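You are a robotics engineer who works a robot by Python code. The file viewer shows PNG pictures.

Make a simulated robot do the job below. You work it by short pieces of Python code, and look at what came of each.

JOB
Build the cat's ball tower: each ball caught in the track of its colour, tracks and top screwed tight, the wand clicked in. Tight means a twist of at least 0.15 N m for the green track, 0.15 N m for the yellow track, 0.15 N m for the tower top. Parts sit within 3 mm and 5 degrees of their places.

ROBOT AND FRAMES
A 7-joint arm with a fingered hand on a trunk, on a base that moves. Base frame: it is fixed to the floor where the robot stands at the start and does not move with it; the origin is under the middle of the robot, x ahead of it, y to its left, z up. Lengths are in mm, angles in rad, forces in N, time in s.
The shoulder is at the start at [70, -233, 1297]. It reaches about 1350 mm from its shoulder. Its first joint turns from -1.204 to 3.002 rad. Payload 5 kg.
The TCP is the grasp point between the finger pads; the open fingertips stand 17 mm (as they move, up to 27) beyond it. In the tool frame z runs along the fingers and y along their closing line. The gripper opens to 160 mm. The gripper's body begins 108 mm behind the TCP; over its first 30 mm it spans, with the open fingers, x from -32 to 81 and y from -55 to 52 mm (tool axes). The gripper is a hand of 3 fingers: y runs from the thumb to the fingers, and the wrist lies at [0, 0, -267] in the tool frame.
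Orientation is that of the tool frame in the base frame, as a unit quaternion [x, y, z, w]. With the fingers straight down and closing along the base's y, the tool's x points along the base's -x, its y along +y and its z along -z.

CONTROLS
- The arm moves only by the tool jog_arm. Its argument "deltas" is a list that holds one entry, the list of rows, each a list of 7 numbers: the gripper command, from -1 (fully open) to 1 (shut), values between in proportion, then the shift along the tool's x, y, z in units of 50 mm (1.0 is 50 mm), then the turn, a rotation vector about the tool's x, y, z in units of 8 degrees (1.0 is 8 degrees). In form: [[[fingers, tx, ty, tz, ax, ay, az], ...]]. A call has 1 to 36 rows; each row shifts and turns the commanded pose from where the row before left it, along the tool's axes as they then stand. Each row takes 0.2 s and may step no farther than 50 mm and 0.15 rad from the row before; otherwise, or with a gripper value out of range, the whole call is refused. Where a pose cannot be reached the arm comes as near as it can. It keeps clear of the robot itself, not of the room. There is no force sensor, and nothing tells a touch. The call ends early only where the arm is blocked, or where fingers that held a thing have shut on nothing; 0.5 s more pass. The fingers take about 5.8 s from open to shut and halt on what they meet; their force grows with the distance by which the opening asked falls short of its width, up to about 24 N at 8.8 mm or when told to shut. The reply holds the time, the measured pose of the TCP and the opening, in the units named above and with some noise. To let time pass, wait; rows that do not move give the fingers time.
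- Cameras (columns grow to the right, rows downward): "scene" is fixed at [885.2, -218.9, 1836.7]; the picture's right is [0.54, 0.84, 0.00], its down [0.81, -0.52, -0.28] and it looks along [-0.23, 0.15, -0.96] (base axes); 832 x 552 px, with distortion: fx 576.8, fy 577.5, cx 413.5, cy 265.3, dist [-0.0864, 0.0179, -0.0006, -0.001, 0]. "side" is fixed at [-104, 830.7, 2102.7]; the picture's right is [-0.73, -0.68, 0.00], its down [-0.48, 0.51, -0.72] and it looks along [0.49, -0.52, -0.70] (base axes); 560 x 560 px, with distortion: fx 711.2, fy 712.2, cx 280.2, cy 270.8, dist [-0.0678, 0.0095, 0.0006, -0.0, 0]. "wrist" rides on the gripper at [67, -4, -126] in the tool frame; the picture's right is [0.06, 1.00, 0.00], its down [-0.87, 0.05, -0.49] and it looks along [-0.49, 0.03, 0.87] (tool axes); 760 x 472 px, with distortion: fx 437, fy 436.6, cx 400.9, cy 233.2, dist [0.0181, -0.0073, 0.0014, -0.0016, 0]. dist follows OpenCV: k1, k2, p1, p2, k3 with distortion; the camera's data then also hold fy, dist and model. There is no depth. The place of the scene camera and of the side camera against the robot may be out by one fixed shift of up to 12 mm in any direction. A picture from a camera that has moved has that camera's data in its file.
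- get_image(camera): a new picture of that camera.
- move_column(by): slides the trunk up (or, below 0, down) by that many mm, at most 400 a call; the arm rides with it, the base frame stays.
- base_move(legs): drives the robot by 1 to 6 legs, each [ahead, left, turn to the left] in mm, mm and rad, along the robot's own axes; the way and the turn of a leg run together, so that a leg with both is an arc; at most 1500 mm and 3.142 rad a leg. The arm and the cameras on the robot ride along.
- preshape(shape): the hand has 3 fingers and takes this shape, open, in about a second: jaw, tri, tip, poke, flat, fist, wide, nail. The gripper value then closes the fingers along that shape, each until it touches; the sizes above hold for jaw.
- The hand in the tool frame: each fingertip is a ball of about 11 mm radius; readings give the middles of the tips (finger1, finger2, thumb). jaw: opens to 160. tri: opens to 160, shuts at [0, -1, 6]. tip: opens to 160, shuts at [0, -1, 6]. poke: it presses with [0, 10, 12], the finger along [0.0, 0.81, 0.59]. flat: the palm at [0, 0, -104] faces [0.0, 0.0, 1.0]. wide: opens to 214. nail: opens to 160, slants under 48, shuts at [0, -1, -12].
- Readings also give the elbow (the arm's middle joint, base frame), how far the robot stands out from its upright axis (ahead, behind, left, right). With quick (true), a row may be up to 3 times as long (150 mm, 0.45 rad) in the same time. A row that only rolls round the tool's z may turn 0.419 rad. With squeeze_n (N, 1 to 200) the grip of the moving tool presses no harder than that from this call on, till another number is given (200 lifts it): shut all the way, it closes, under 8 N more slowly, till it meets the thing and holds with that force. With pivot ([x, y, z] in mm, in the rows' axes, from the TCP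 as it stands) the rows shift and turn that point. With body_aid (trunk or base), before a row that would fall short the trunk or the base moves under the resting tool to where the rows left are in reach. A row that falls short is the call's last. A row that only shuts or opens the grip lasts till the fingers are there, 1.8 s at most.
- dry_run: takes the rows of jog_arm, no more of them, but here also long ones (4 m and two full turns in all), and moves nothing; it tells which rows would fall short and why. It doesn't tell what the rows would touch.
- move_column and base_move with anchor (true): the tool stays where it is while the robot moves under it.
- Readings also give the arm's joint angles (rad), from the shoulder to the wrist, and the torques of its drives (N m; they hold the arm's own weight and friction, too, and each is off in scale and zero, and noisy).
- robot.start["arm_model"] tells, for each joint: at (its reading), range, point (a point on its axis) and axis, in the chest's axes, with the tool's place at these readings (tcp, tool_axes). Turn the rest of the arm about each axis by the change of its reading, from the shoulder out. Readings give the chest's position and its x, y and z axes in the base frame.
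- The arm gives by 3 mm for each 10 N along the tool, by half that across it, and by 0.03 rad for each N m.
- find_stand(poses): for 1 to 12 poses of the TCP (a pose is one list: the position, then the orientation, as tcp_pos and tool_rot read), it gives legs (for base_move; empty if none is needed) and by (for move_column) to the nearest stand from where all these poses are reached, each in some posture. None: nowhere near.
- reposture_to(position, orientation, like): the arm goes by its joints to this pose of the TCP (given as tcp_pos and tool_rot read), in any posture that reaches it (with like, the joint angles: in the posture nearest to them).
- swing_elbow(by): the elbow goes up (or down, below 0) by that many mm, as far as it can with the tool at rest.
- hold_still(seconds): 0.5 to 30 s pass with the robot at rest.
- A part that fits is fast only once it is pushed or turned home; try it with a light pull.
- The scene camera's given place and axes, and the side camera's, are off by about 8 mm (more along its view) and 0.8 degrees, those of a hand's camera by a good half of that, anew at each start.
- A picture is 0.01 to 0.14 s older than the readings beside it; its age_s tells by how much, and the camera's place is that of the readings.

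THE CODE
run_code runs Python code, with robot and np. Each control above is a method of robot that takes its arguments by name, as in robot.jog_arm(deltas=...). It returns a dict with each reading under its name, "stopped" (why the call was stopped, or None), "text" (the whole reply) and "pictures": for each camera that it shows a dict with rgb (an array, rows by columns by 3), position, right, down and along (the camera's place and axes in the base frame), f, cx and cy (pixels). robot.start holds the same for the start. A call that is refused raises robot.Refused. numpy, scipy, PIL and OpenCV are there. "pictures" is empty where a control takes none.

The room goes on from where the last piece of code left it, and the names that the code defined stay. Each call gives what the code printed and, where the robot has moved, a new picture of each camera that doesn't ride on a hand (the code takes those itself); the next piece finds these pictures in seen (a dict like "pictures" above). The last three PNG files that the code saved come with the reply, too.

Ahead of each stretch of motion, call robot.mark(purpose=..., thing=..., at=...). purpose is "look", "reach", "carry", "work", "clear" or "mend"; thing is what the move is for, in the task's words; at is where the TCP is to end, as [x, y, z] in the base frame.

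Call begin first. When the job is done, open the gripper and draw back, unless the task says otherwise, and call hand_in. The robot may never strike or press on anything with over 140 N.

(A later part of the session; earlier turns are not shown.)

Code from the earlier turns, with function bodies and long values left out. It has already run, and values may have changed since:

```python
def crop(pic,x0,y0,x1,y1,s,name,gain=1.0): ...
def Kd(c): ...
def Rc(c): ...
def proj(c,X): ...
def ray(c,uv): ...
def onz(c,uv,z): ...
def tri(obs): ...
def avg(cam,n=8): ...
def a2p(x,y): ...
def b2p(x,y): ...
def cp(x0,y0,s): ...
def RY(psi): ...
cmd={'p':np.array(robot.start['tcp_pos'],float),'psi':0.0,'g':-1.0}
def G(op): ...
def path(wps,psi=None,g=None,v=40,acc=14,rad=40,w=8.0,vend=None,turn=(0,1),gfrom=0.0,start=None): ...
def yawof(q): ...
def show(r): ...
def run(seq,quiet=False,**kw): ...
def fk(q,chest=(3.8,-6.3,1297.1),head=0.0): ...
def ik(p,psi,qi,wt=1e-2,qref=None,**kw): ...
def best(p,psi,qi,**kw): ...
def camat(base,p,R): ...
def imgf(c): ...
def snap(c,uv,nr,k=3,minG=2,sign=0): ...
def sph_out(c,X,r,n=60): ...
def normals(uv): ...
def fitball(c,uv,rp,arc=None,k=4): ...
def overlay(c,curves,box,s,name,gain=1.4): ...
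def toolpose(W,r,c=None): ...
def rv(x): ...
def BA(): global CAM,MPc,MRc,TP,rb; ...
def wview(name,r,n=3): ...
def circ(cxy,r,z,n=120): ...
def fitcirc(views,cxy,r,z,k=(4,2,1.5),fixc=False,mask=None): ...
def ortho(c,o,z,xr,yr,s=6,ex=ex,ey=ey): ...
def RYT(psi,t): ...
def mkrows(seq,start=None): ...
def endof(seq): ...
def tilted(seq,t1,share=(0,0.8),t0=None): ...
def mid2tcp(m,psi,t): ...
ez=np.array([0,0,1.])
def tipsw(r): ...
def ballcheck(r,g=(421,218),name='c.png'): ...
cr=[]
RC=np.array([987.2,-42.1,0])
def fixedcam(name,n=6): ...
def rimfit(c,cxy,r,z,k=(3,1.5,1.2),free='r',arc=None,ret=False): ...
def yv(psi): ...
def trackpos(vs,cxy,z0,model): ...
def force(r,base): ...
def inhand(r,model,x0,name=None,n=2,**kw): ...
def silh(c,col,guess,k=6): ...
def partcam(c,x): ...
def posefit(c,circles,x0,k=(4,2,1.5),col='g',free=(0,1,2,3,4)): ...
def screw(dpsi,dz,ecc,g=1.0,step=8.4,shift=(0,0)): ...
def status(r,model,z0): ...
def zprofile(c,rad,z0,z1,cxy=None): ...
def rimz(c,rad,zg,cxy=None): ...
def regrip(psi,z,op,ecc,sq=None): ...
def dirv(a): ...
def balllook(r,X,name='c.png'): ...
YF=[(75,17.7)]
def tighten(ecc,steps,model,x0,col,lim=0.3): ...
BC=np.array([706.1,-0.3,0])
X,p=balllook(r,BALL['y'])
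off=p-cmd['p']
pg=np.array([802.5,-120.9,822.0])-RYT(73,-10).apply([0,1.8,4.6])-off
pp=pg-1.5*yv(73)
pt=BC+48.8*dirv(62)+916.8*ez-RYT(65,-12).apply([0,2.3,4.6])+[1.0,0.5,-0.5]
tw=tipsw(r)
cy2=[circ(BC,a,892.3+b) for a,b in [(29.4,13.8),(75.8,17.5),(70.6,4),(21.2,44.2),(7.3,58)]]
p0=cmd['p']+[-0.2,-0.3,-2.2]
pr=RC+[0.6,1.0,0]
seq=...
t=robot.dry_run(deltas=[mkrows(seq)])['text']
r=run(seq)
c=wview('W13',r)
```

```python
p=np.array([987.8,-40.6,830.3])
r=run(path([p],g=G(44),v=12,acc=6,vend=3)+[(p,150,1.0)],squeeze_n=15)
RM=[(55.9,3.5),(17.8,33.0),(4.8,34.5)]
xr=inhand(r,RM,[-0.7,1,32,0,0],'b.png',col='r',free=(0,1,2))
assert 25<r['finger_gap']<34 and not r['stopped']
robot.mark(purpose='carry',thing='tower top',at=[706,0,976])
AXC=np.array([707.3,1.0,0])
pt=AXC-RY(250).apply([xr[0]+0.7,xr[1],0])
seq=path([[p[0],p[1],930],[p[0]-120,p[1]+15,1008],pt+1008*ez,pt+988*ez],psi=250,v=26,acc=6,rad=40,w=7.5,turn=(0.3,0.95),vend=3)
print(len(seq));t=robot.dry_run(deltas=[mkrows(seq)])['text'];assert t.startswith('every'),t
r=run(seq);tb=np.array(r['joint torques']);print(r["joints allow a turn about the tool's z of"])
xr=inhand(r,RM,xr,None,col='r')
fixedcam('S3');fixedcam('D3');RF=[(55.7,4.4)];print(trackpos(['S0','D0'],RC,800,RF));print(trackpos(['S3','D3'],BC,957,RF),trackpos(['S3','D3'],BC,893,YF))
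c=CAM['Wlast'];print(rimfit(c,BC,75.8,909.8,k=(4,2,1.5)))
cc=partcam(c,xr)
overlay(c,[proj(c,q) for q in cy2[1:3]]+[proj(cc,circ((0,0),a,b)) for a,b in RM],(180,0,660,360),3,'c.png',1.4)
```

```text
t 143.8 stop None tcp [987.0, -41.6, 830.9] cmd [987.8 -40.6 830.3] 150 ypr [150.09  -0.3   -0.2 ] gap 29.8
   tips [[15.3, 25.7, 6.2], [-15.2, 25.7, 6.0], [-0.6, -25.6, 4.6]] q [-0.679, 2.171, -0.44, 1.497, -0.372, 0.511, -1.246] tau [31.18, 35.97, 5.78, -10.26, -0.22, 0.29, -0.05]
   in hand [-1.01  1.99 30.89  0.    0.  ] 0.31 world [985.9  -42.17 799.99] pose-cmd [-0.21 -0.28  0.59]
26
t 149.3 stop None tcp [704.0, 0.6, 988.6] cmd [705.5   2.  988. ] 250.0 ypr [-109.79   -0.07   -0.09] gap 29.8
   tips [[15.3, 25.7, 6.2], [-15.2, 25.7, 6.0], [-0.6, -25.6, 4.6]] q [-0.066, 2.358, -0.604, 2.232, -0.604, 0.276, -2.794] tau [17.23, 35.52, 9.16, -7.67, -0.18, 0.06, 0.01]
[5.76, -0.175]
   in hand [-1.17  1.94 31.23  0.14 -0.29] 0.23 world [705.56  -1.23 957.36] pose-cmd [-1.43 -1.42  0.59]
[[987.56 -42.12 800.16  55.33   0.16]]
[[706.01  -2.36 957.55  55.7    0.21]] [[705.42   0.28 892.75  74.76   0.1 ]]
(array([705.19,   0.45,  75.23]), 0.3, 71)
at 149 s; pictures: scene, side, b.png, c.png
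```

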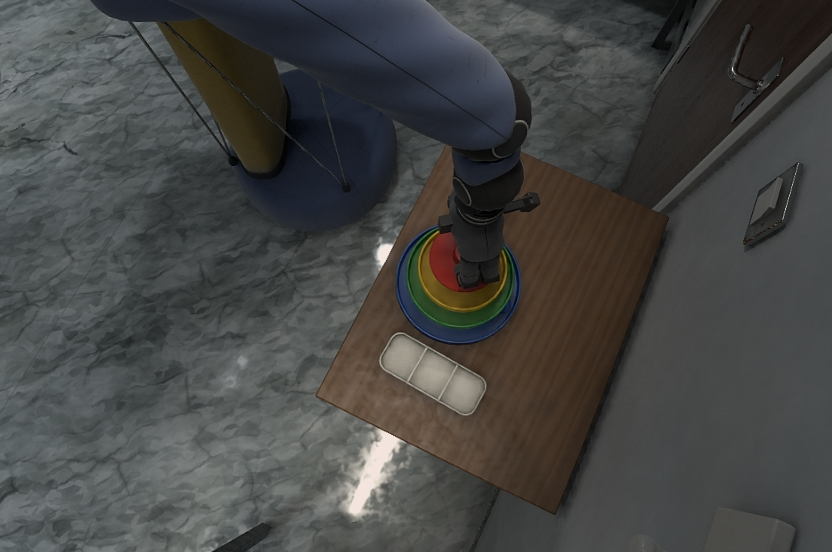

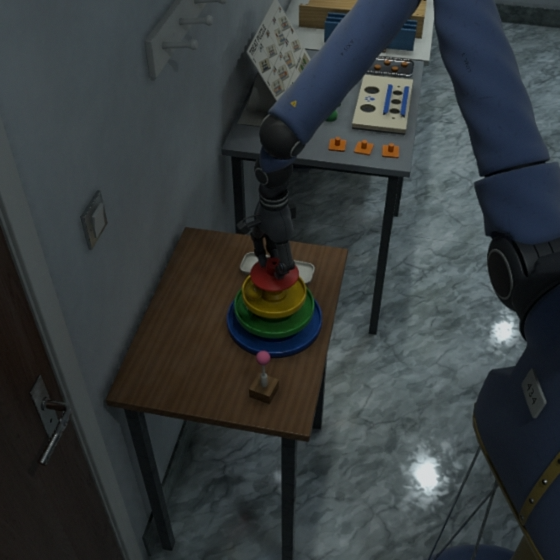

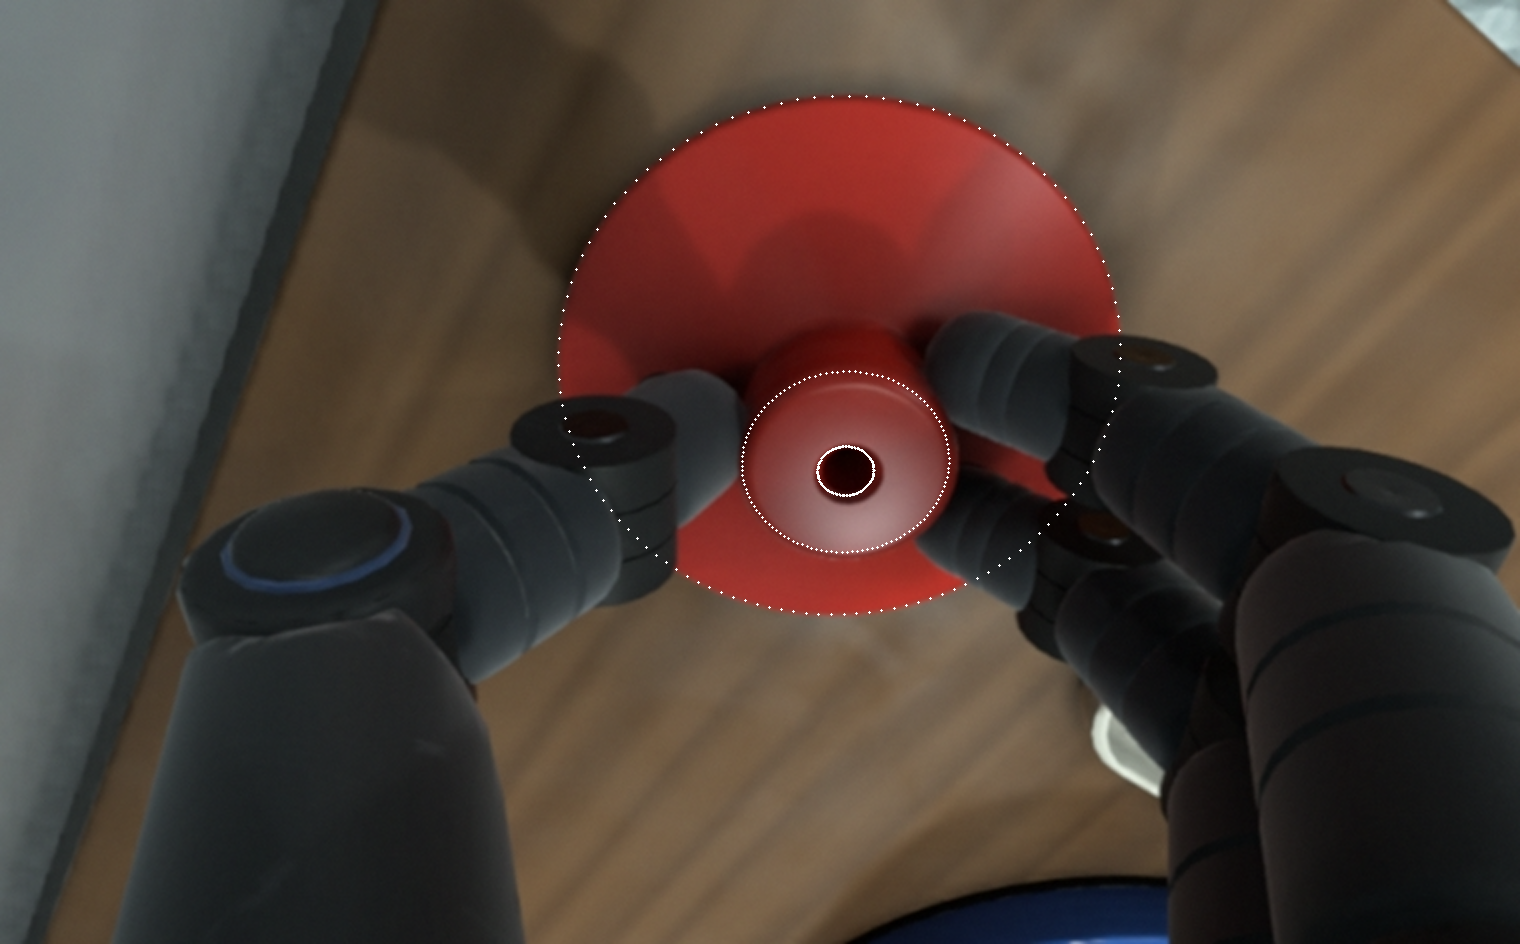

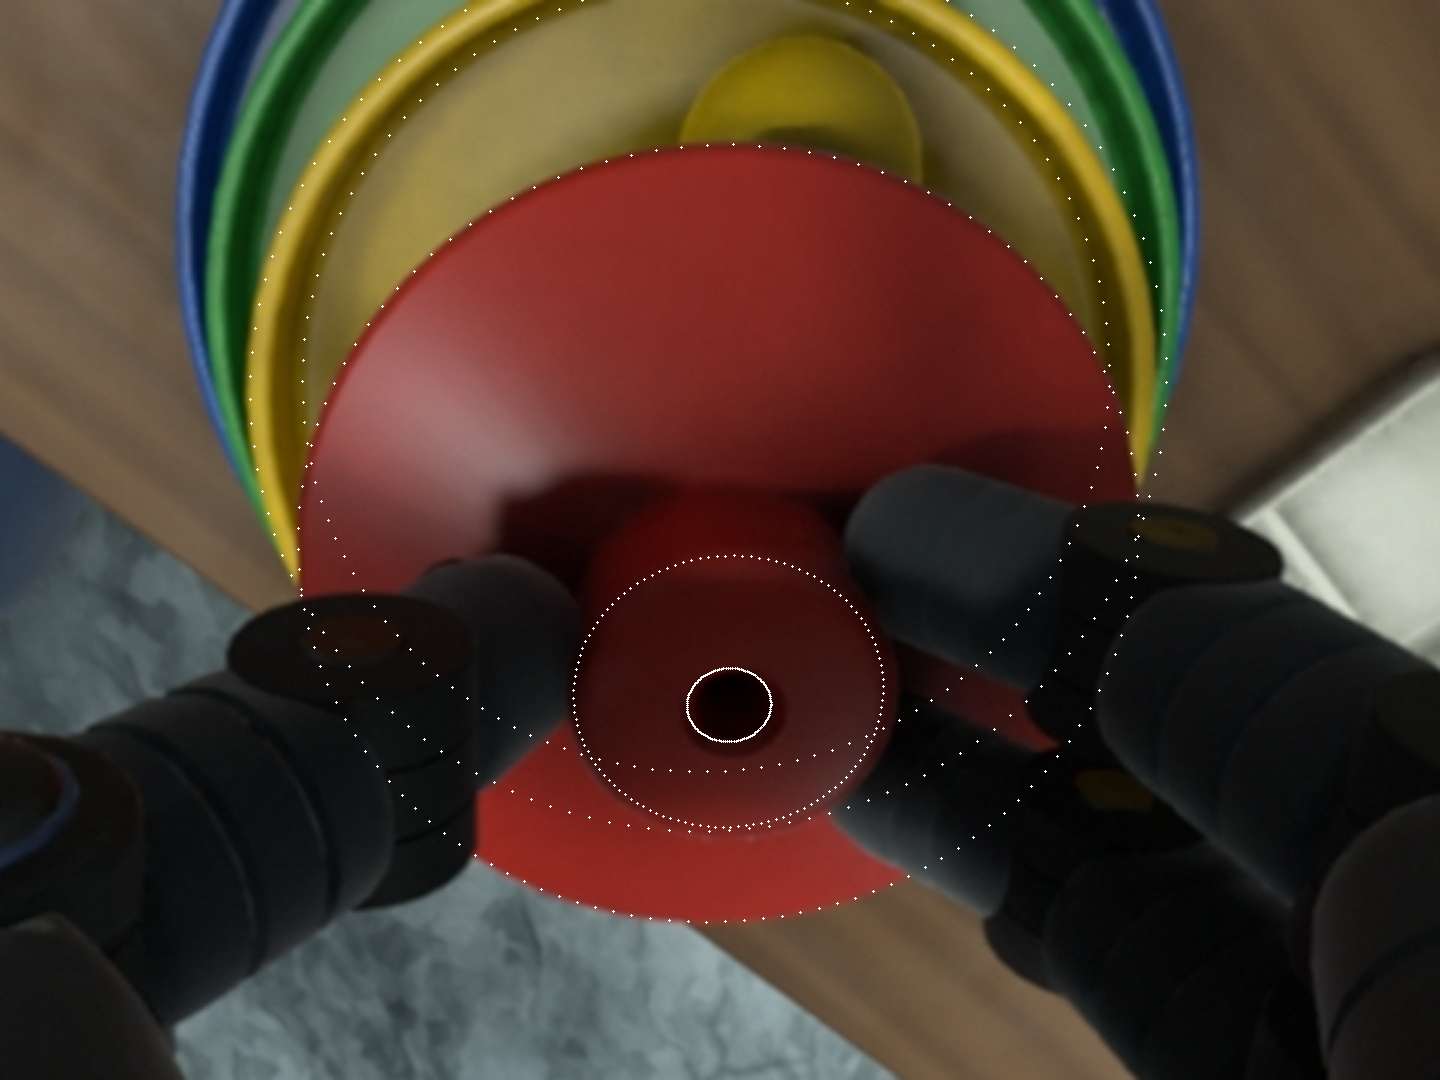

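```python
p0=cmd['p']+[-0.3,1.7,0]
r=run([(p0-z*ez,250,1.0) for z in (1.5,4,7,9.5,11.5,13.2,14.5)]);status(r,RF,944.5)
x=inhand(r,RM,xr,'c.png',col='r')
if r['tcp_pos'][2]-x[2]<946.5 and not r['stopped'] and max(abs(x[3:]))<2:
    robot.mark(purpose='work',thing='tower top',at=[706,0,970])
    r=run(screw(160,2.0,(-0.7,1.9)));status(r,RF,942.7);x=inhand(r,RM,xr,'c.png',col='r')
```

```text
t 150.9 stop None tcp [705.2, 2.1, 974.8] cmd [705.2   3.7 973.5] 250 ypr [-109.79   -0.07   -0.09] gap 29.8
   tips [[15.3, 25.7, 6.2], [-15.2, 25.7, 6.0], [-0.6, -25.6, 4.6]] q [-0.087, 2.337, -0.595, 2.229, -0.602, 0.251, -2.791] tau [19.25, 34.96, 10.35, -6.66, 0.14, -0.28, 0.07]
   F [-0.44 -1.21 -0.48  0.05]
   part [705.65  -0.29 944.81  55.84   0.24] scene [705.51  -0.03  56.04] blue [706.49  -0.94] [706.64  -0.36]
   in hand [-1.34  1.97 31.41 -0.01 -0.48] 0.28 world [705.71   0.33 943.15] pose-cmd [-0.97 -1.36  1.05]
t 155.2 stop None tcp [708.8, -0.5, 973.2] cmd [708.7   1.7 971.5] 90.0 ypr [90.    0.    0.16] gap 29.8
   tips [[15.3, 25.7, 6.2], [-15.2, 25.7, 6.0], [-0.6, -25.6, 4.6]] q [0.087, 2.164, -0.567, 2.213, -0.867, 0.22, -0.051] tau [12.64, 36.12, 13.42, -4.03, 1.01, 0.61, -0.06]
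   F [ 2.78 -3.54 -0.21 -0.1 ]
   part [705.65  -0.29 942.18  55.78   0.18] scene [705.98  -0.34  55.78] blue [706.52  -0.92] [706.69  -0.26]
   in hand [-1.11  2.21 31.47 -0.   -0.57] 0.17 world [706.63   1.04 941.74] pose-cmd [ 0.14 -1.8   1.71]
at 155 s; pictures: scene, side, c.png
```

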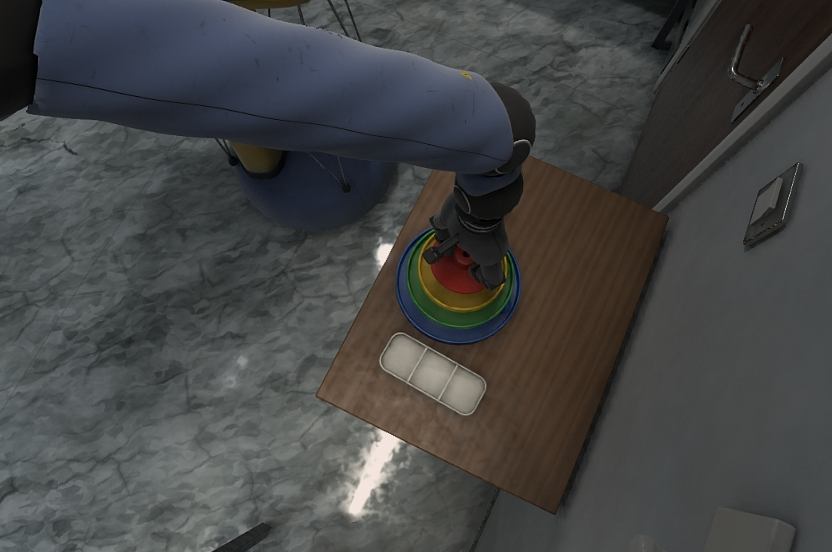

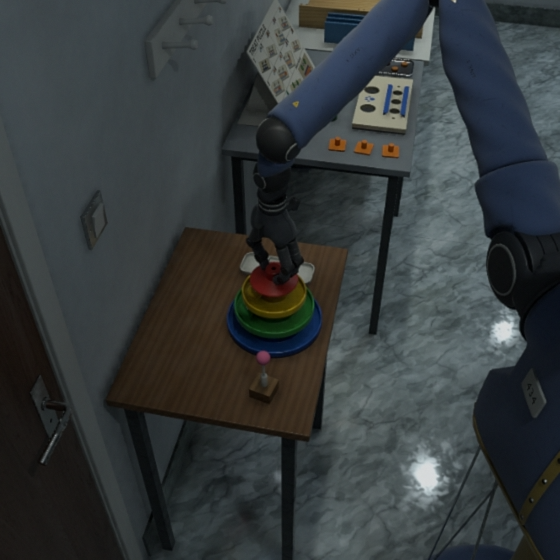

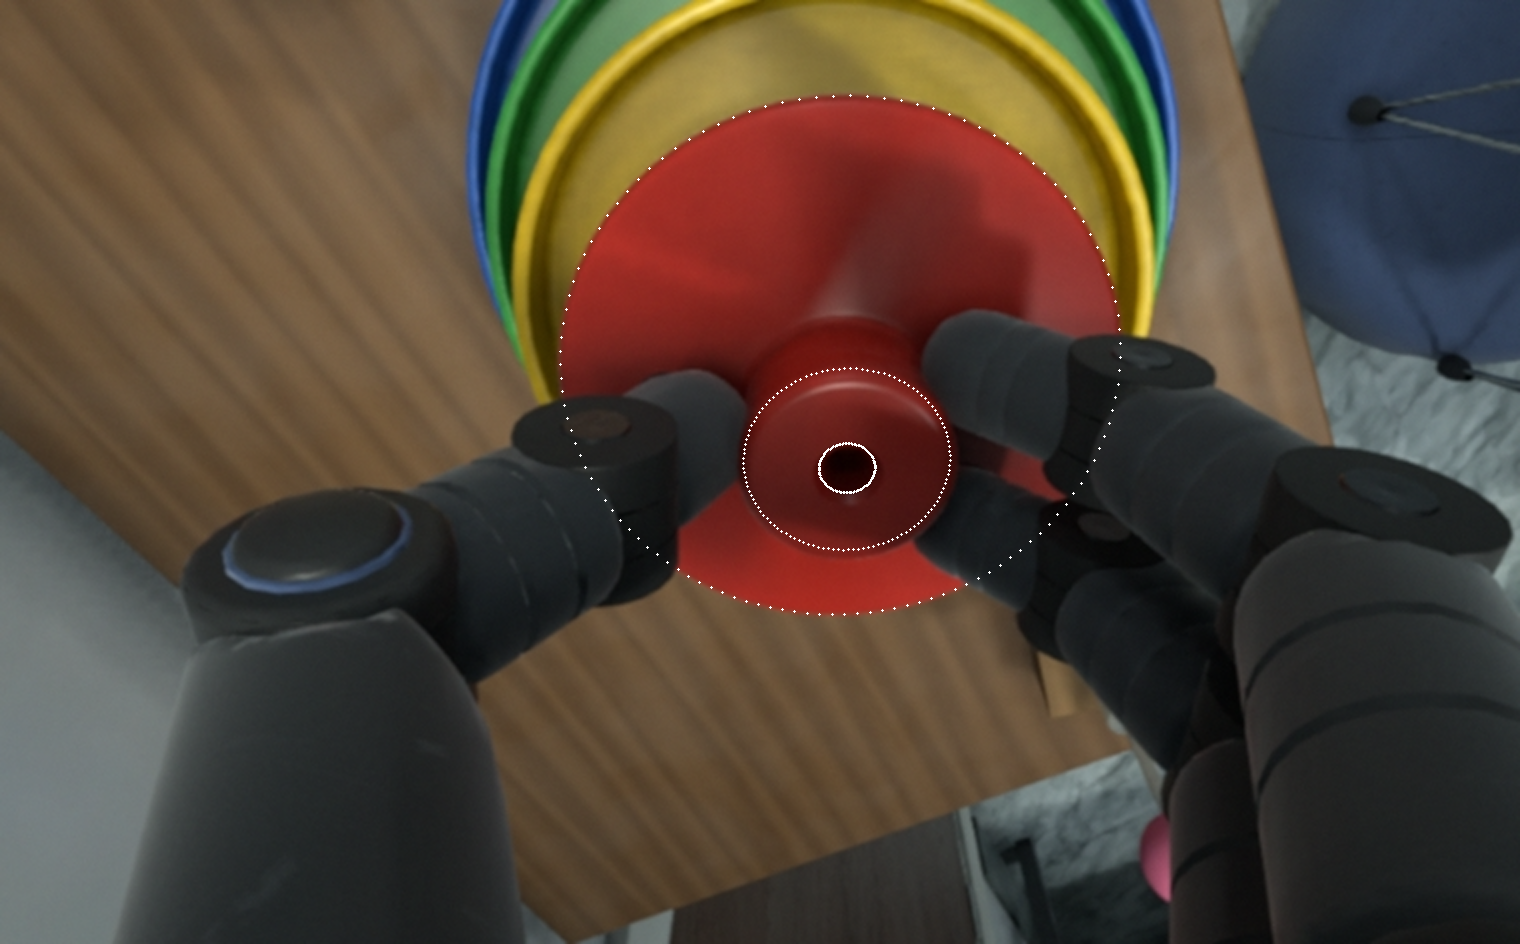

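```python
seq=screw(25,0.4,(-0.7,2.0),shift=(0.4,-0.6));sv=dict(cmd);cmd.update(endof(seq));seq+=screw(141,1.7,(-0.7,2.0));cmd.update(sv)
r=run(seq);status(r,RF,940.7);x=inhand(r,RM,xr,None,col='r')
assert not r['stopped'] and r['joint torques'][6]<0.25
AXC=cmd['p']+RY(cmd['psi']).apply([-0.7,2.0,0]);AXC[2]=0;print(AXC)
r=regrip(240,970.3,45,(-0.6,1.8));print(force(r,tb))
x=inhand(r,RM,xr,None,col='r')
assert not r['stopped'] and 26<r['finger_gap']<34
r=run(screw(90,1.4,(-0.6,1.9)));status(r,RF,939.7);x=inhand(r,RM,xr,'c.png',col='r')
if r['joint torques'][6]<0.2 and x[0]>-2.2:
    r=run(screw(100,1.3,(-0.6,1.9)));status(r,RF,938.7);x=inhand(r,RM,xr,'c.png',col='r')
```

```text
t 159.5 stop None tcp [704.2, 1.6, 971.9] cmd [705.    2.  969.4] -76.0 ypr [-75.62  -0.23   0.11] gap 29.9
   tips [[15.1, 24.1, 5.8], [-15.2, 25.7, 6.0], [-0.6, -25.6, 4.6]] q [0.267, 2.019, -0.583, 2.213, -1.084, 0.173, 2.812] tau [11.16, 36.96, 13.48, -5.16, -0.33, -0.51, -0.03]
   F [-0.68  0.26 -0.67 -0.08]
   part [705.93  -0.34 940.56  55.78   0.23] scene [705.81   0.65  56.6 ] blue [706.6   -0.82] [706.72  -0.22]
   in hand [-1.25  1.79 31.37  0.39 -0.42] 0.25 world [705.71   0.66 940.27] pose-cmd [-1.39 -0.63  2.24]
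[707.09   1.77   0.  ]
t 164.5 stop None tcp [705.6, 0.2, 972.6] cmd [705.8   3.2 970.3] 240.0 ypr [-119.74    0.04   -0.16] gap 44.4
   tips [[14.7, 33.0, 6.5], [-14.9, 32.8, 5.6], [-0.1, -33.7, 4.8]] q [-0.075, 2.314, -0.59, 2.224, -0.632, 0.248, -2.628] tau [17.25, 34.68, 9.32, -6.19, -0.14, 0.18, 0.1]
t 167.0 stop None tcp [705.6, 0.4, 972.5] cmd [705.8   3.2 970.3] 240 ypr [-119.59   -0.07   -0.35] gap 29.6
   tips [[14.9, 23.2, 6.5], [-14.9, 23.2, 6.2], [-0.1, -27.9, 4.4]] q [-0.079, 2.316, -0.588, 2.225, -0.634, 0.244, -2.627] tau [15.33, 34.57, 11.14, -5.04, 0.31, 0.9, 0.04]
[ 3.34 -1.65  0.39  0.02]
   in hand [ 0.35  0.79 28.99  1.09  1.49] 0.34 world [705.98   0.81 942.56] pose-cmd [-0.73 -2.14  1.25]
t 169.6 stop None tcp [706.6, 1.2, 970.6] cmd [708.6   3.1 968.9] 150.0 ypr [150.57   0.2   -0.3 ] gap 30.1
   tips [[14.9, 23.2, 6.5], [-14.9, 23.2, 6.2], [0.5, -26.8, 4.4]] q [0.01, 2.215, -0.562, 2.213, -0.784, 0.232, -1.089] tau [16.48, 36.57, 12.78, -6.76, 0.69, -0.44, -0.02]
   F [-1.02 -2.63 -1.18 -0.05]
   part [705.91  -0.11 939.97  55.72   0.33] scene [705.36  -0.1   55.87] blue [706.59  -0.81] [706.8   -0.34]
   in hand [-0.63  0.61 31.27  0.9  -0.56] 0.2 world [705.45   1.41 938.97] pose-cmd [-2.24 -1.28  1.33]
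t 172.3 stop None tcp [707.7, -0.9, 968.4] cmd [708.2   0.  967.6] 50.0 ypr [50.67  0.31  0.11] gap 30.0
   tips [[14.9, 23.2, 6.5], [-14.9, 23.2, 6.2], [0.5, -26.8, 4.4]] q [0.134, 2.114, -0.569, 2.208, -0.932, 0.208, 0.621] tau [13.07, 37.28, 12.26, -7.21, -0.46, -0.72, -0.03]
   F [-1.96  0.69 -0.47 -0.06]
   part [705.69   0.19 937.72  56.2    0.17] scene [705.95  -0.08  56.09] blue [706.63  -0.9 ] [706.75  -0.32]
   in hand [-0.53  0.64 31.22  0.12 -0.57] 0.17 world [707.19   0.83 937.75] pose-cmd [-0.76 -0.09  1.36]
at 172 s; pictures: scene, side, c.png
```

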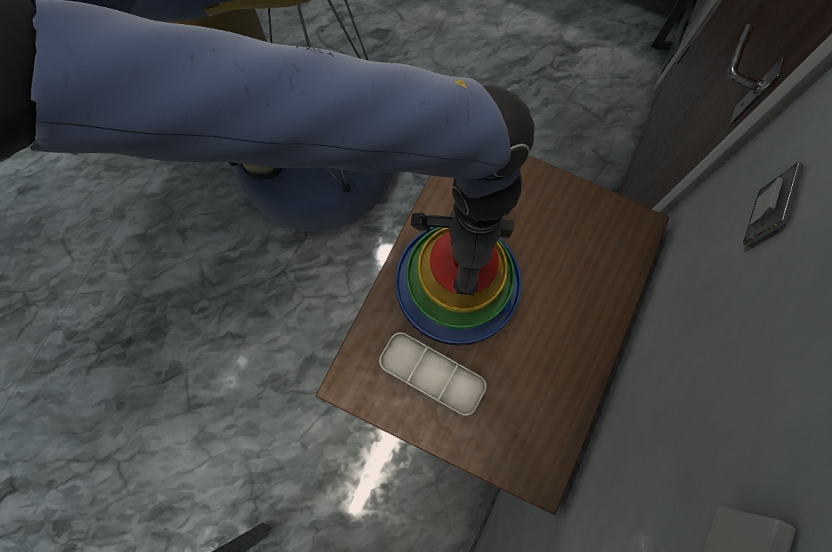

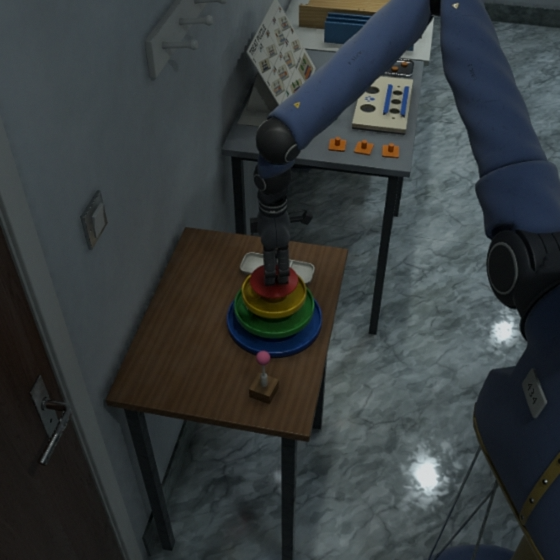

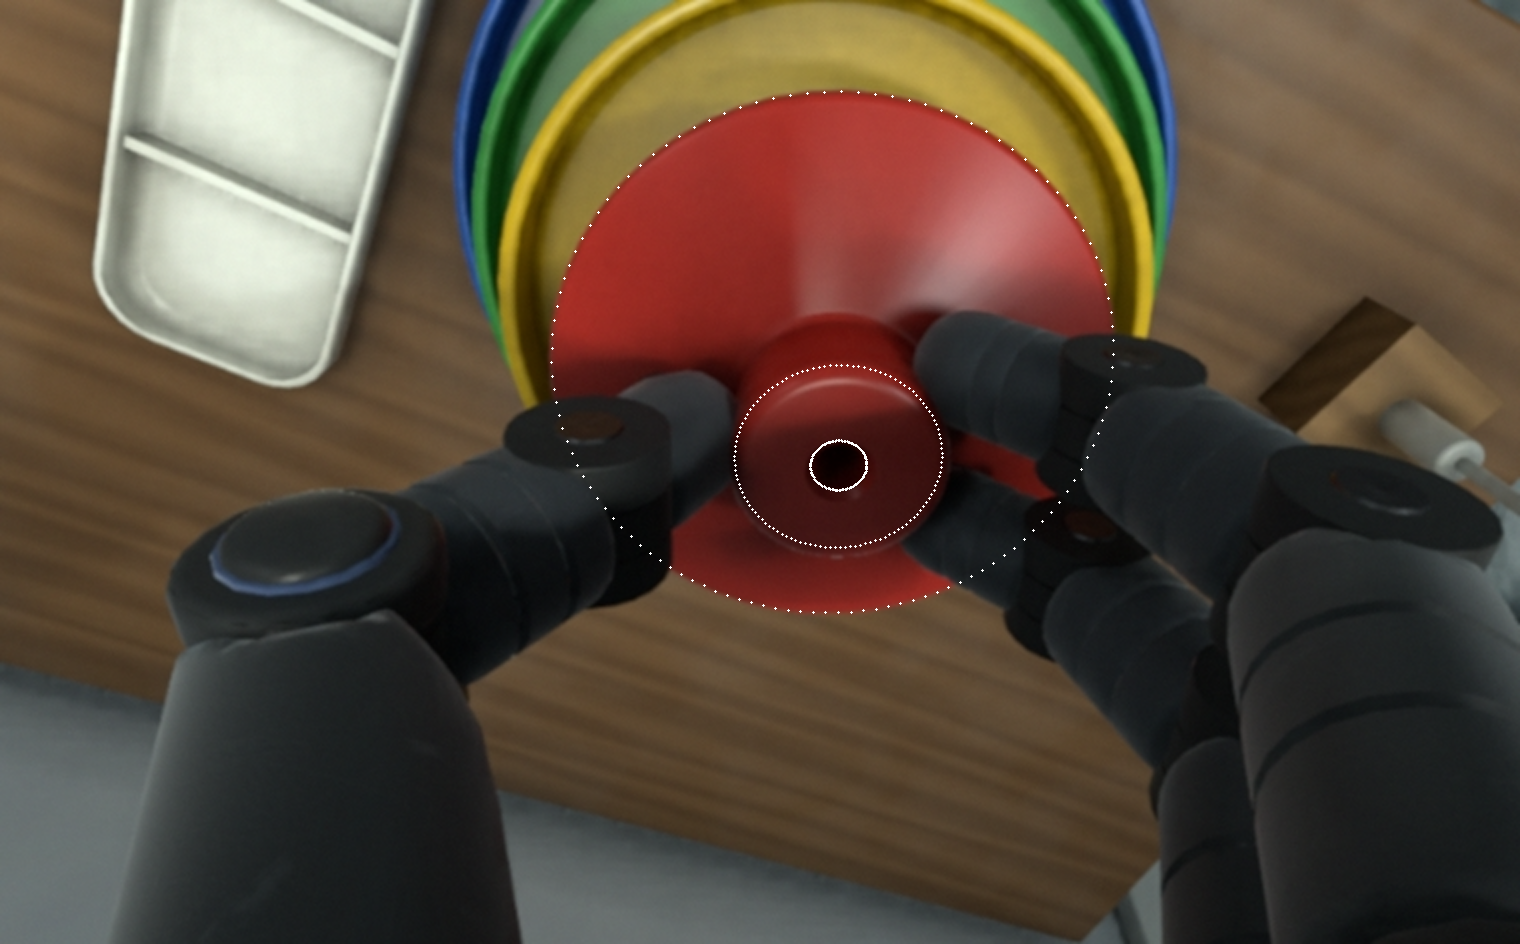

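```python
CAM['W14']=CAM['Wlast']
for i,d in enumerate([22,9,8,7,7]):
    r=run(screw(d,2.2 if i==0 else 0.15,(-0.4,0.8),step=7.5),squeeze_n=20);lag=(yawof(r['tool_rot'])[0]-cmd['psi']+180)%360-180
    sk=r['fingertips'][1][1]-r['fingertips'][0][1]
    print('   F',force(r,tb),'lag',round(lag,2),'finger skew',round(sk,1));x=inhand(r,RM,x,'c.png',col='r',free=(0,1,2))
    if r['stopped'] or r['joint torques'][6]>0.33 or sk>4.5: break
status(r,RF,938.3)
```

```text
t 173.2 stop None tcp [707.5, -1.7, 968.7] cmd [707.9  -0.  965.4] 28.0 ypr [28.96  0.2   0.3 ] gap 30.5
   tips [[14.9, 23.2, 6.5], [-14.9, 23.2, 6.2], [0.5, -26.8, 4.4]] q [0.164, 2.089, -0.572, 2.206, -0.967, 0.201, 0.993] tau [11.58, 36.94, 11.65, -6.09, -0.31, -0.96, 0.05]
   F [-2.42  0.37  2.34  0.01] lag 0.96 finger skew 0.0
   in hand [-0.62  0.32 30.87  0.12 -0.57] 0.2 world [707.99   0.28 938.  ] pose-cmd [-0.18 -0.4   3.47]
t 174.1 stop None tcp [707.4, -1.7, 968.6] cmd [707.8  -0.  965.2] 19.0 ypr [20.62  0.31  0.41] gap 30.2
   tips [[14.8, 22.3, 4.8], [-14.9, 23.2, 6.2], [0.5, -26.8, 4.4]] q [0.176, 2.08, -0.576, 2.206, -0.977, 0.197, 1.136] tau [11.04, 37.53, 10.19, -7.53, -0.43, -1.04, 0.47]
   F [-3.15  0.77  3.53  0.43] lag 1.62 finger skew 0.9
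   in hand [-0.61  0.21 30.75  0.12 -0.57] 0.23 world [707.9   -0.15 937.72] pose-cmd [-0.22 -0.69  3.22]
   F [-3.15  0.77  3.53  0.43]
   part [705.97  -0.1  937.75  55.91   0.3 ] scene [705.91  -0.13  56.  ] blue [706.66  -0.89] [706.8   -0.31]
at 174 s; pictures: scene, side, c.png
```

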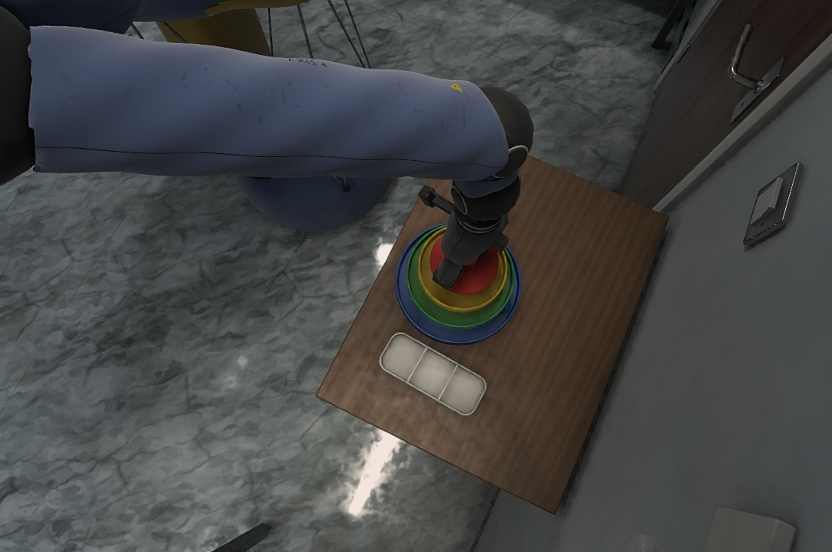

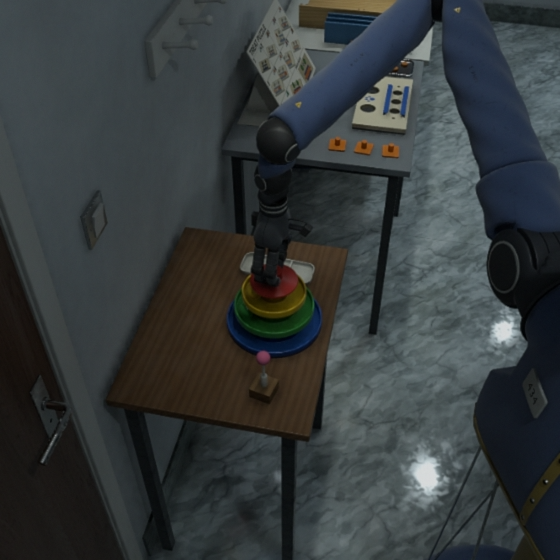

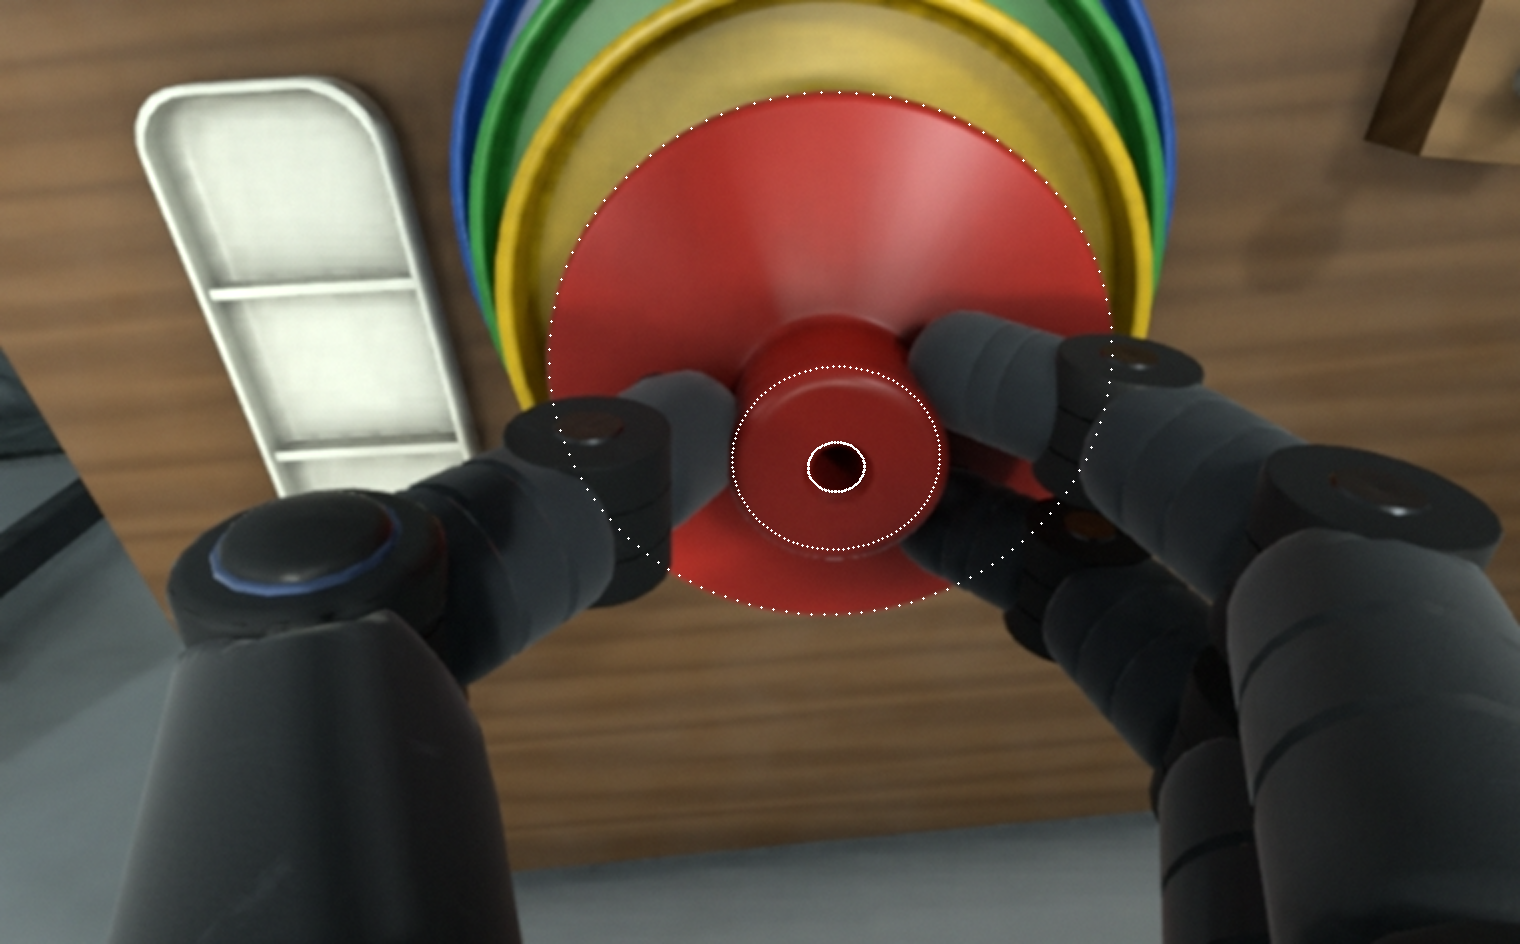

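```python
r=robot.hold_still(seconds=0.5);show(r)
assert r['joint torques'][6]>0.2
robot.mark(purpose='clear',thing='tower top',at=[707,0,1010])
p0=cmd['p']+[0,0,2.2]
r=run([(p0,20,G(48)),(p0,20,G(48))])
WC=np.array([576.6,168.8,0])
robot.mark(purpose='reach',thing='wand',at=[578,165,855])
pw=WC-4.5*yv(25)+[1,1,0]
seq=path([[p0[0],p0[1],1018],pw+1005*ez,pw+960*ez],psi=25,g=G(48),v=28,acc=8,rad=28,turn=(0.2,0.9))
print(len(seq));t=robot.dry_run(deltas=[mkrows(seq+[(pw+850*ez,25,0)])])['text'];print(t);assert t.startswith('every')
r=run(seq)
c=wview('W15',r)
overlay(c,[],(200,0,640,330),3,'c.png',1.5)
fixedcam('S6');fixedcam('D6');print(trackpos(['S6','D6'],BC,938,RF+[(4.1,34.6),(17.6,33.4)]),trackpos(['S6','D6'],BC,892.5,YF))
overlay(CAM['W14'],[],(610,135,760,285),7,'b.png',1.8)
```

```text
t 174.6 stop None tcp [707.5, -1.8, 968.6] cmd [707.8  -0.  965.2] 19.0 ypr [20.51  0.19  0.43] gap 30.2
   tips [[14.8, 22.3, 4.8], [-14.9, 23.2, 6.2], [0.5, -26.8, 4.4]] q [0.176, 2.082, -0.578, 2.206, -0.977, 0.197, 1.138] tau [11.46, 38.03, 10.99, -7.57, -0.83, -1.11, 0.38]
t 175.4 stop None tcp [708.6, -1.9, 967.5] cmd [707.8  -0.  967.4] 20 ypr [20.62 -0.07  0.25] gap 37.7
   tips [[14.8, 25.5, 6.8], [-14.1, 28.8, 5.6], [0.5, -31.3, 4.8]] q [0.176, 2.084, -0.574, 2.21, -0.979, 0.192, 1.138] tau [13.96, 37.76, 13.94, -5.73, -0.15, -0.04, 0.03]
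14
every row is in reach
fingertips at the last pose, as now bent (base frame): [[552.0, 184.0, 845.0], [579.0, 197.0, 845.0], [593.0, 132.0, 846.0]]
t 178.6 stop None tcp [577.5, 163.1, 959.7] cmd [579.5 165.7 960. ] 25.0 ypr [25.41 -0.05 -0.22] gap 49.9
   tips [[14.9, 35.4, 5.7], [-14.8, 35.1, 6.2], [-0.4, -36.1, 4.4]] q [-0.414, 2.157, 0.105, 2.377, -0.944, 0.115, 1.553] tau [25.32, 28.11, 10.83, -2.25, -0.09, 0.22, 0.0]
W15 pose-cmd [-1.88 -2.58 -0.56]
[[705.69   0.59 939.42  55.29   0.16]
 [706.45  -1.08 945.09   5.33   0.18]
 [704.77   1.4  935.88  17.17   0.14]] [[705.55   0.18 892.66  74.73   0.12]]
at 179 s; pictures: scene, side, c.png, b.png
```

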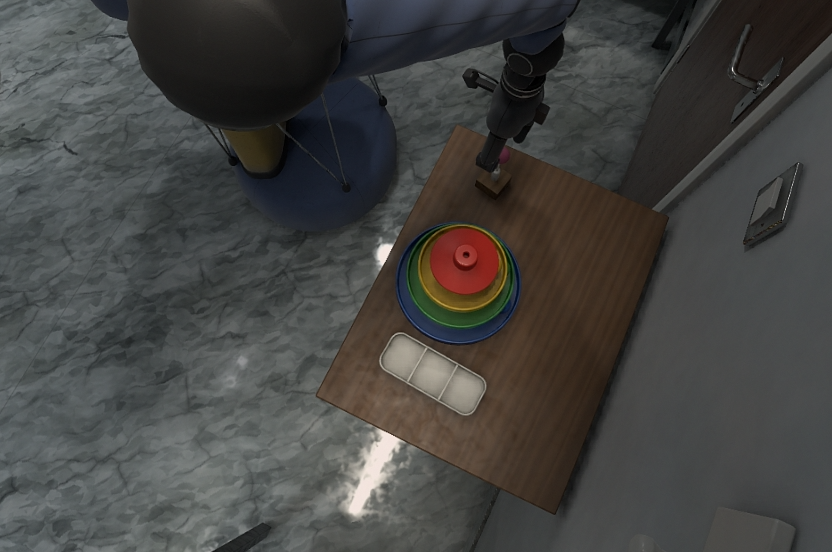

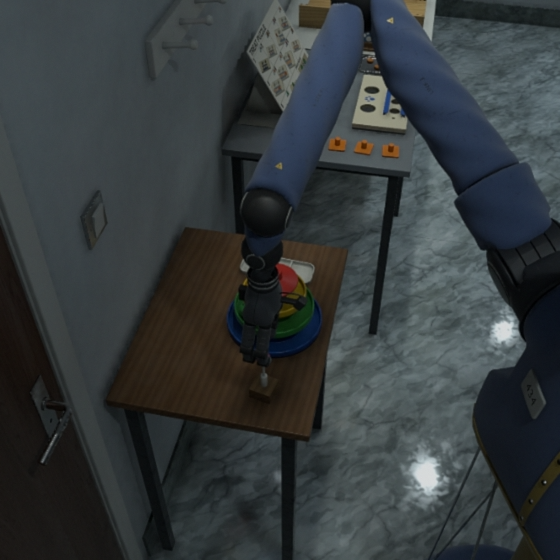

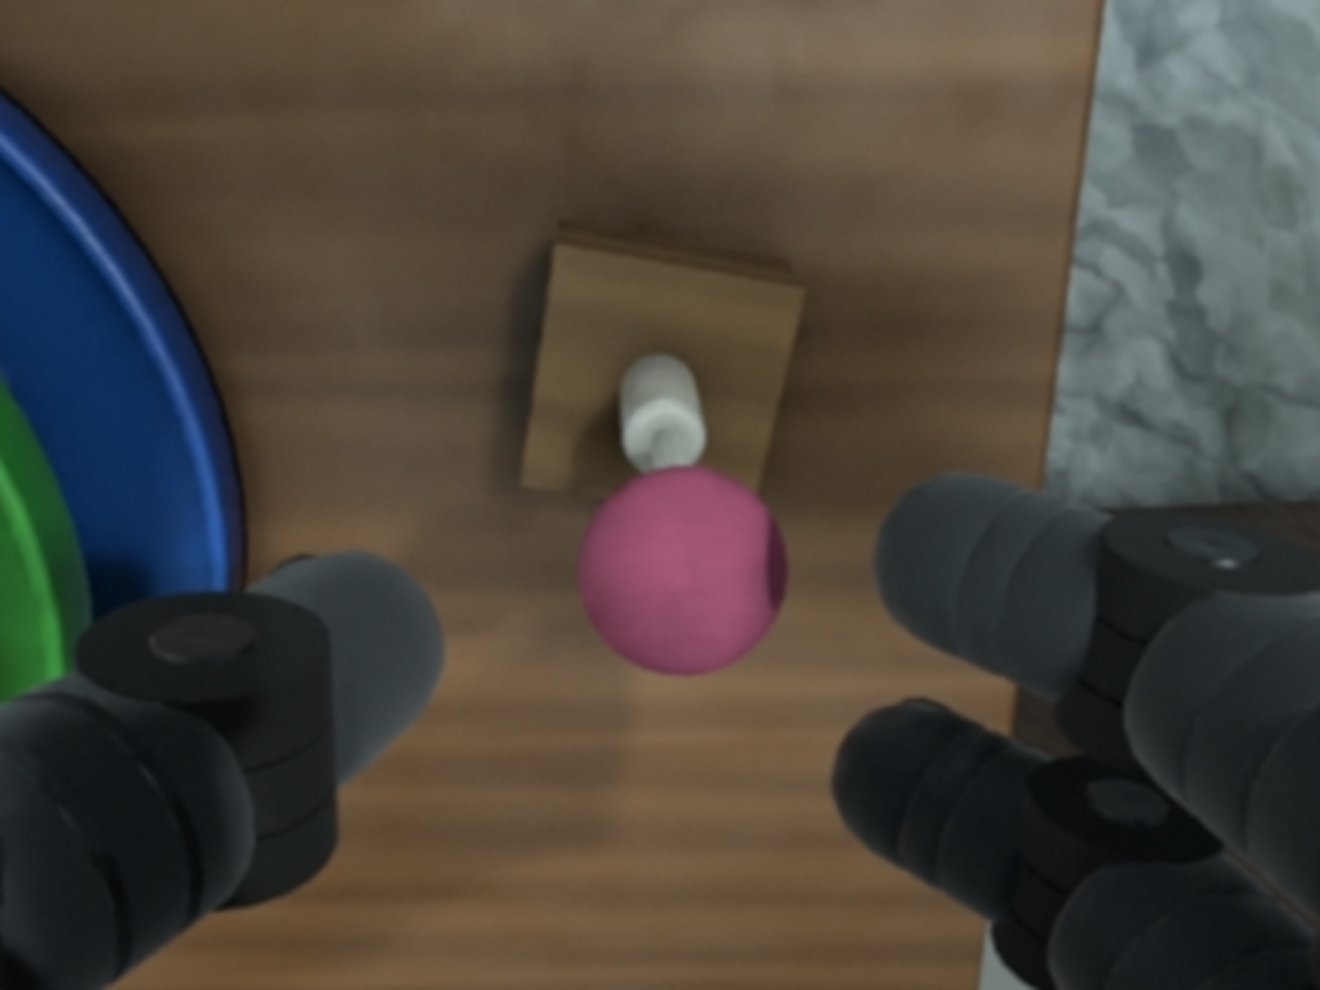

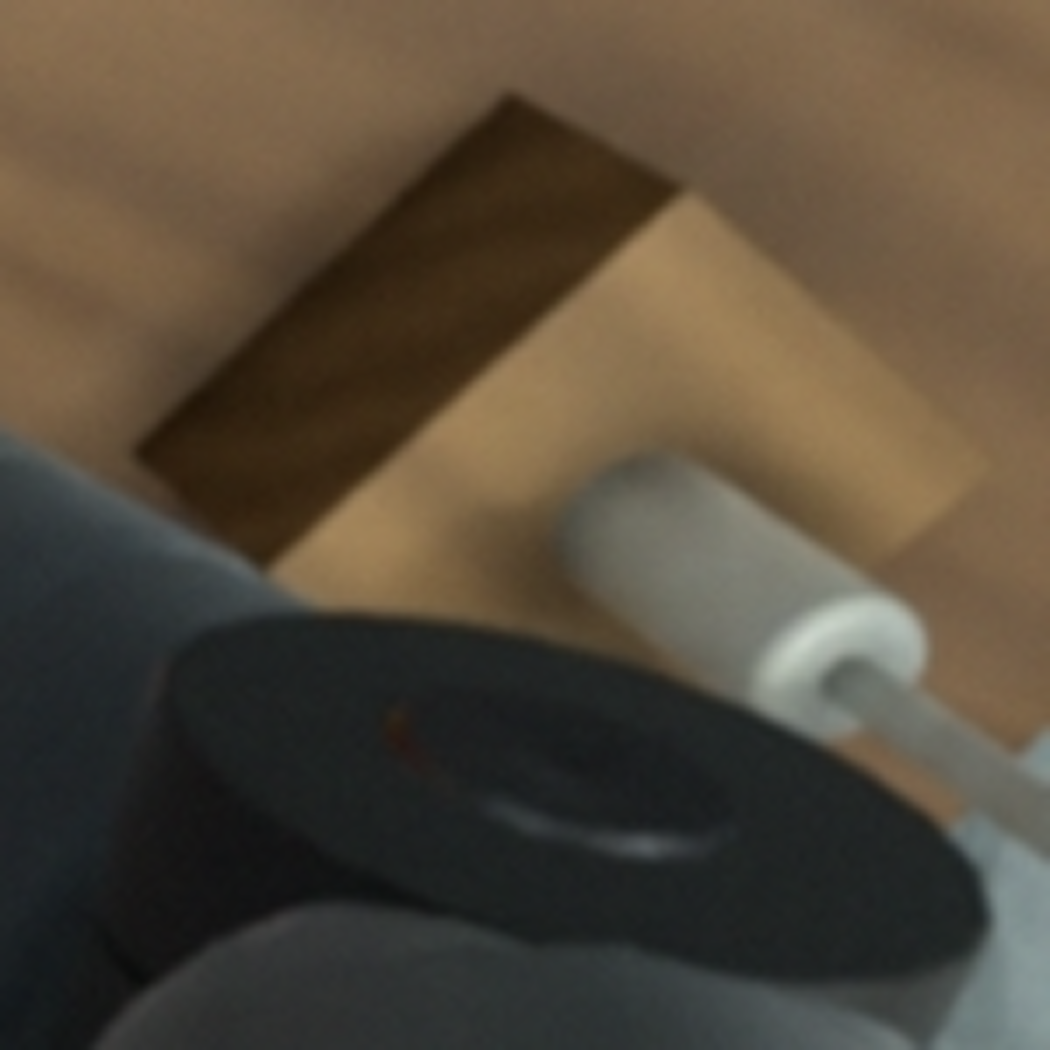

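```python
c=CAM['W15'];f15=cp(200,0,3);f14=cp(610,135,7)
uv,al,e=fitball(c,f15(683,570),34.5,k=3)
us,_,_=fitball(CAM['S0'],a2p(566,140),8.5,k=2)
X,res=tri([(c,uv),(CAM['S0'],us),(CAM['D0'],b2p(767,689))]);print('pom',X,res,np.sin(al)*np.linalg.norm(X-c['position']),onz(c,uv,X[2]));POM=X
X,res=tri([(c,f15(664,438)),(CAM['W14'],f14(838,665)),(CAM['S0'],a2p(546,198)),(CAM['D0'],b2p(770,772))]);print('handle top',X,res,onz(c,f15(664,438),X[2]))
print('dia',np.linalg.norm(np.diff(onz(c,[f15(622,437),f15(706,438)],X[2]),axis=0)))
print('block corners',tri([(c,f15(553,243)),(CAM['W14'],f14(688,188))]),tri([(c,f15(806,289)),(CAM['W14'],f14(992,465))]),tri([(c,f15(521,487)),(CAM['W14'],f14(268,570))]),tri([(c,f15(560,222)),(CAM['W14'],f14(512,92))]))
cw=[circ(WC,7.5,z,40) for z in (826,864)]
overlay(CAM['W14'],[proj(CAM['W14'],q) for q in cw],(610,135,760,285),7,'b.png',1.8)
overlay(c,[proj(c,q) for q in cw],(360,60,480,240),7,'a.png',1.6)
overlay(CAM['D0'],[proj(CAM['D0'],q[::2]) for q in cw],(240,345,290,410),16,'c.png',1.8)
```

```text
pom [576.34 169.16 923.17] [array([ 0.9, -0.3]), array([-0.2,  0.1]), array([-0.1, -0.1])] 14.54975718675861 [[576.66 168.91 923.17]]
handle top [577.28 168.08 862.49] [array([-1.3,  0. ]), array([3.9, 1.1]), array([-0.2,  0.9]), array([-0.2,  0.4])] [[576.91 168.71 862.49]]
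dia 15.214597512383904
block corners (array([562.83, 137.16, 828.63]), [array([0.1, 0.3]), array([ 0.1, -0.3])]) (array([546.53, 185.02, 827.06]), [array([0.1, 0.5]), array([ 0.2, -0.4])]) (array([609.55, 154.13, 828.3 ]), [array([-0.1, -0.6]), array([-0.2,  0.5])]) (array([563.11, 137.72, 799.5 ]), [array([-0. , -0.3]), array([-0.1,  0.2])])
at 179 s; pictures: b.png, a.png, c.png
```

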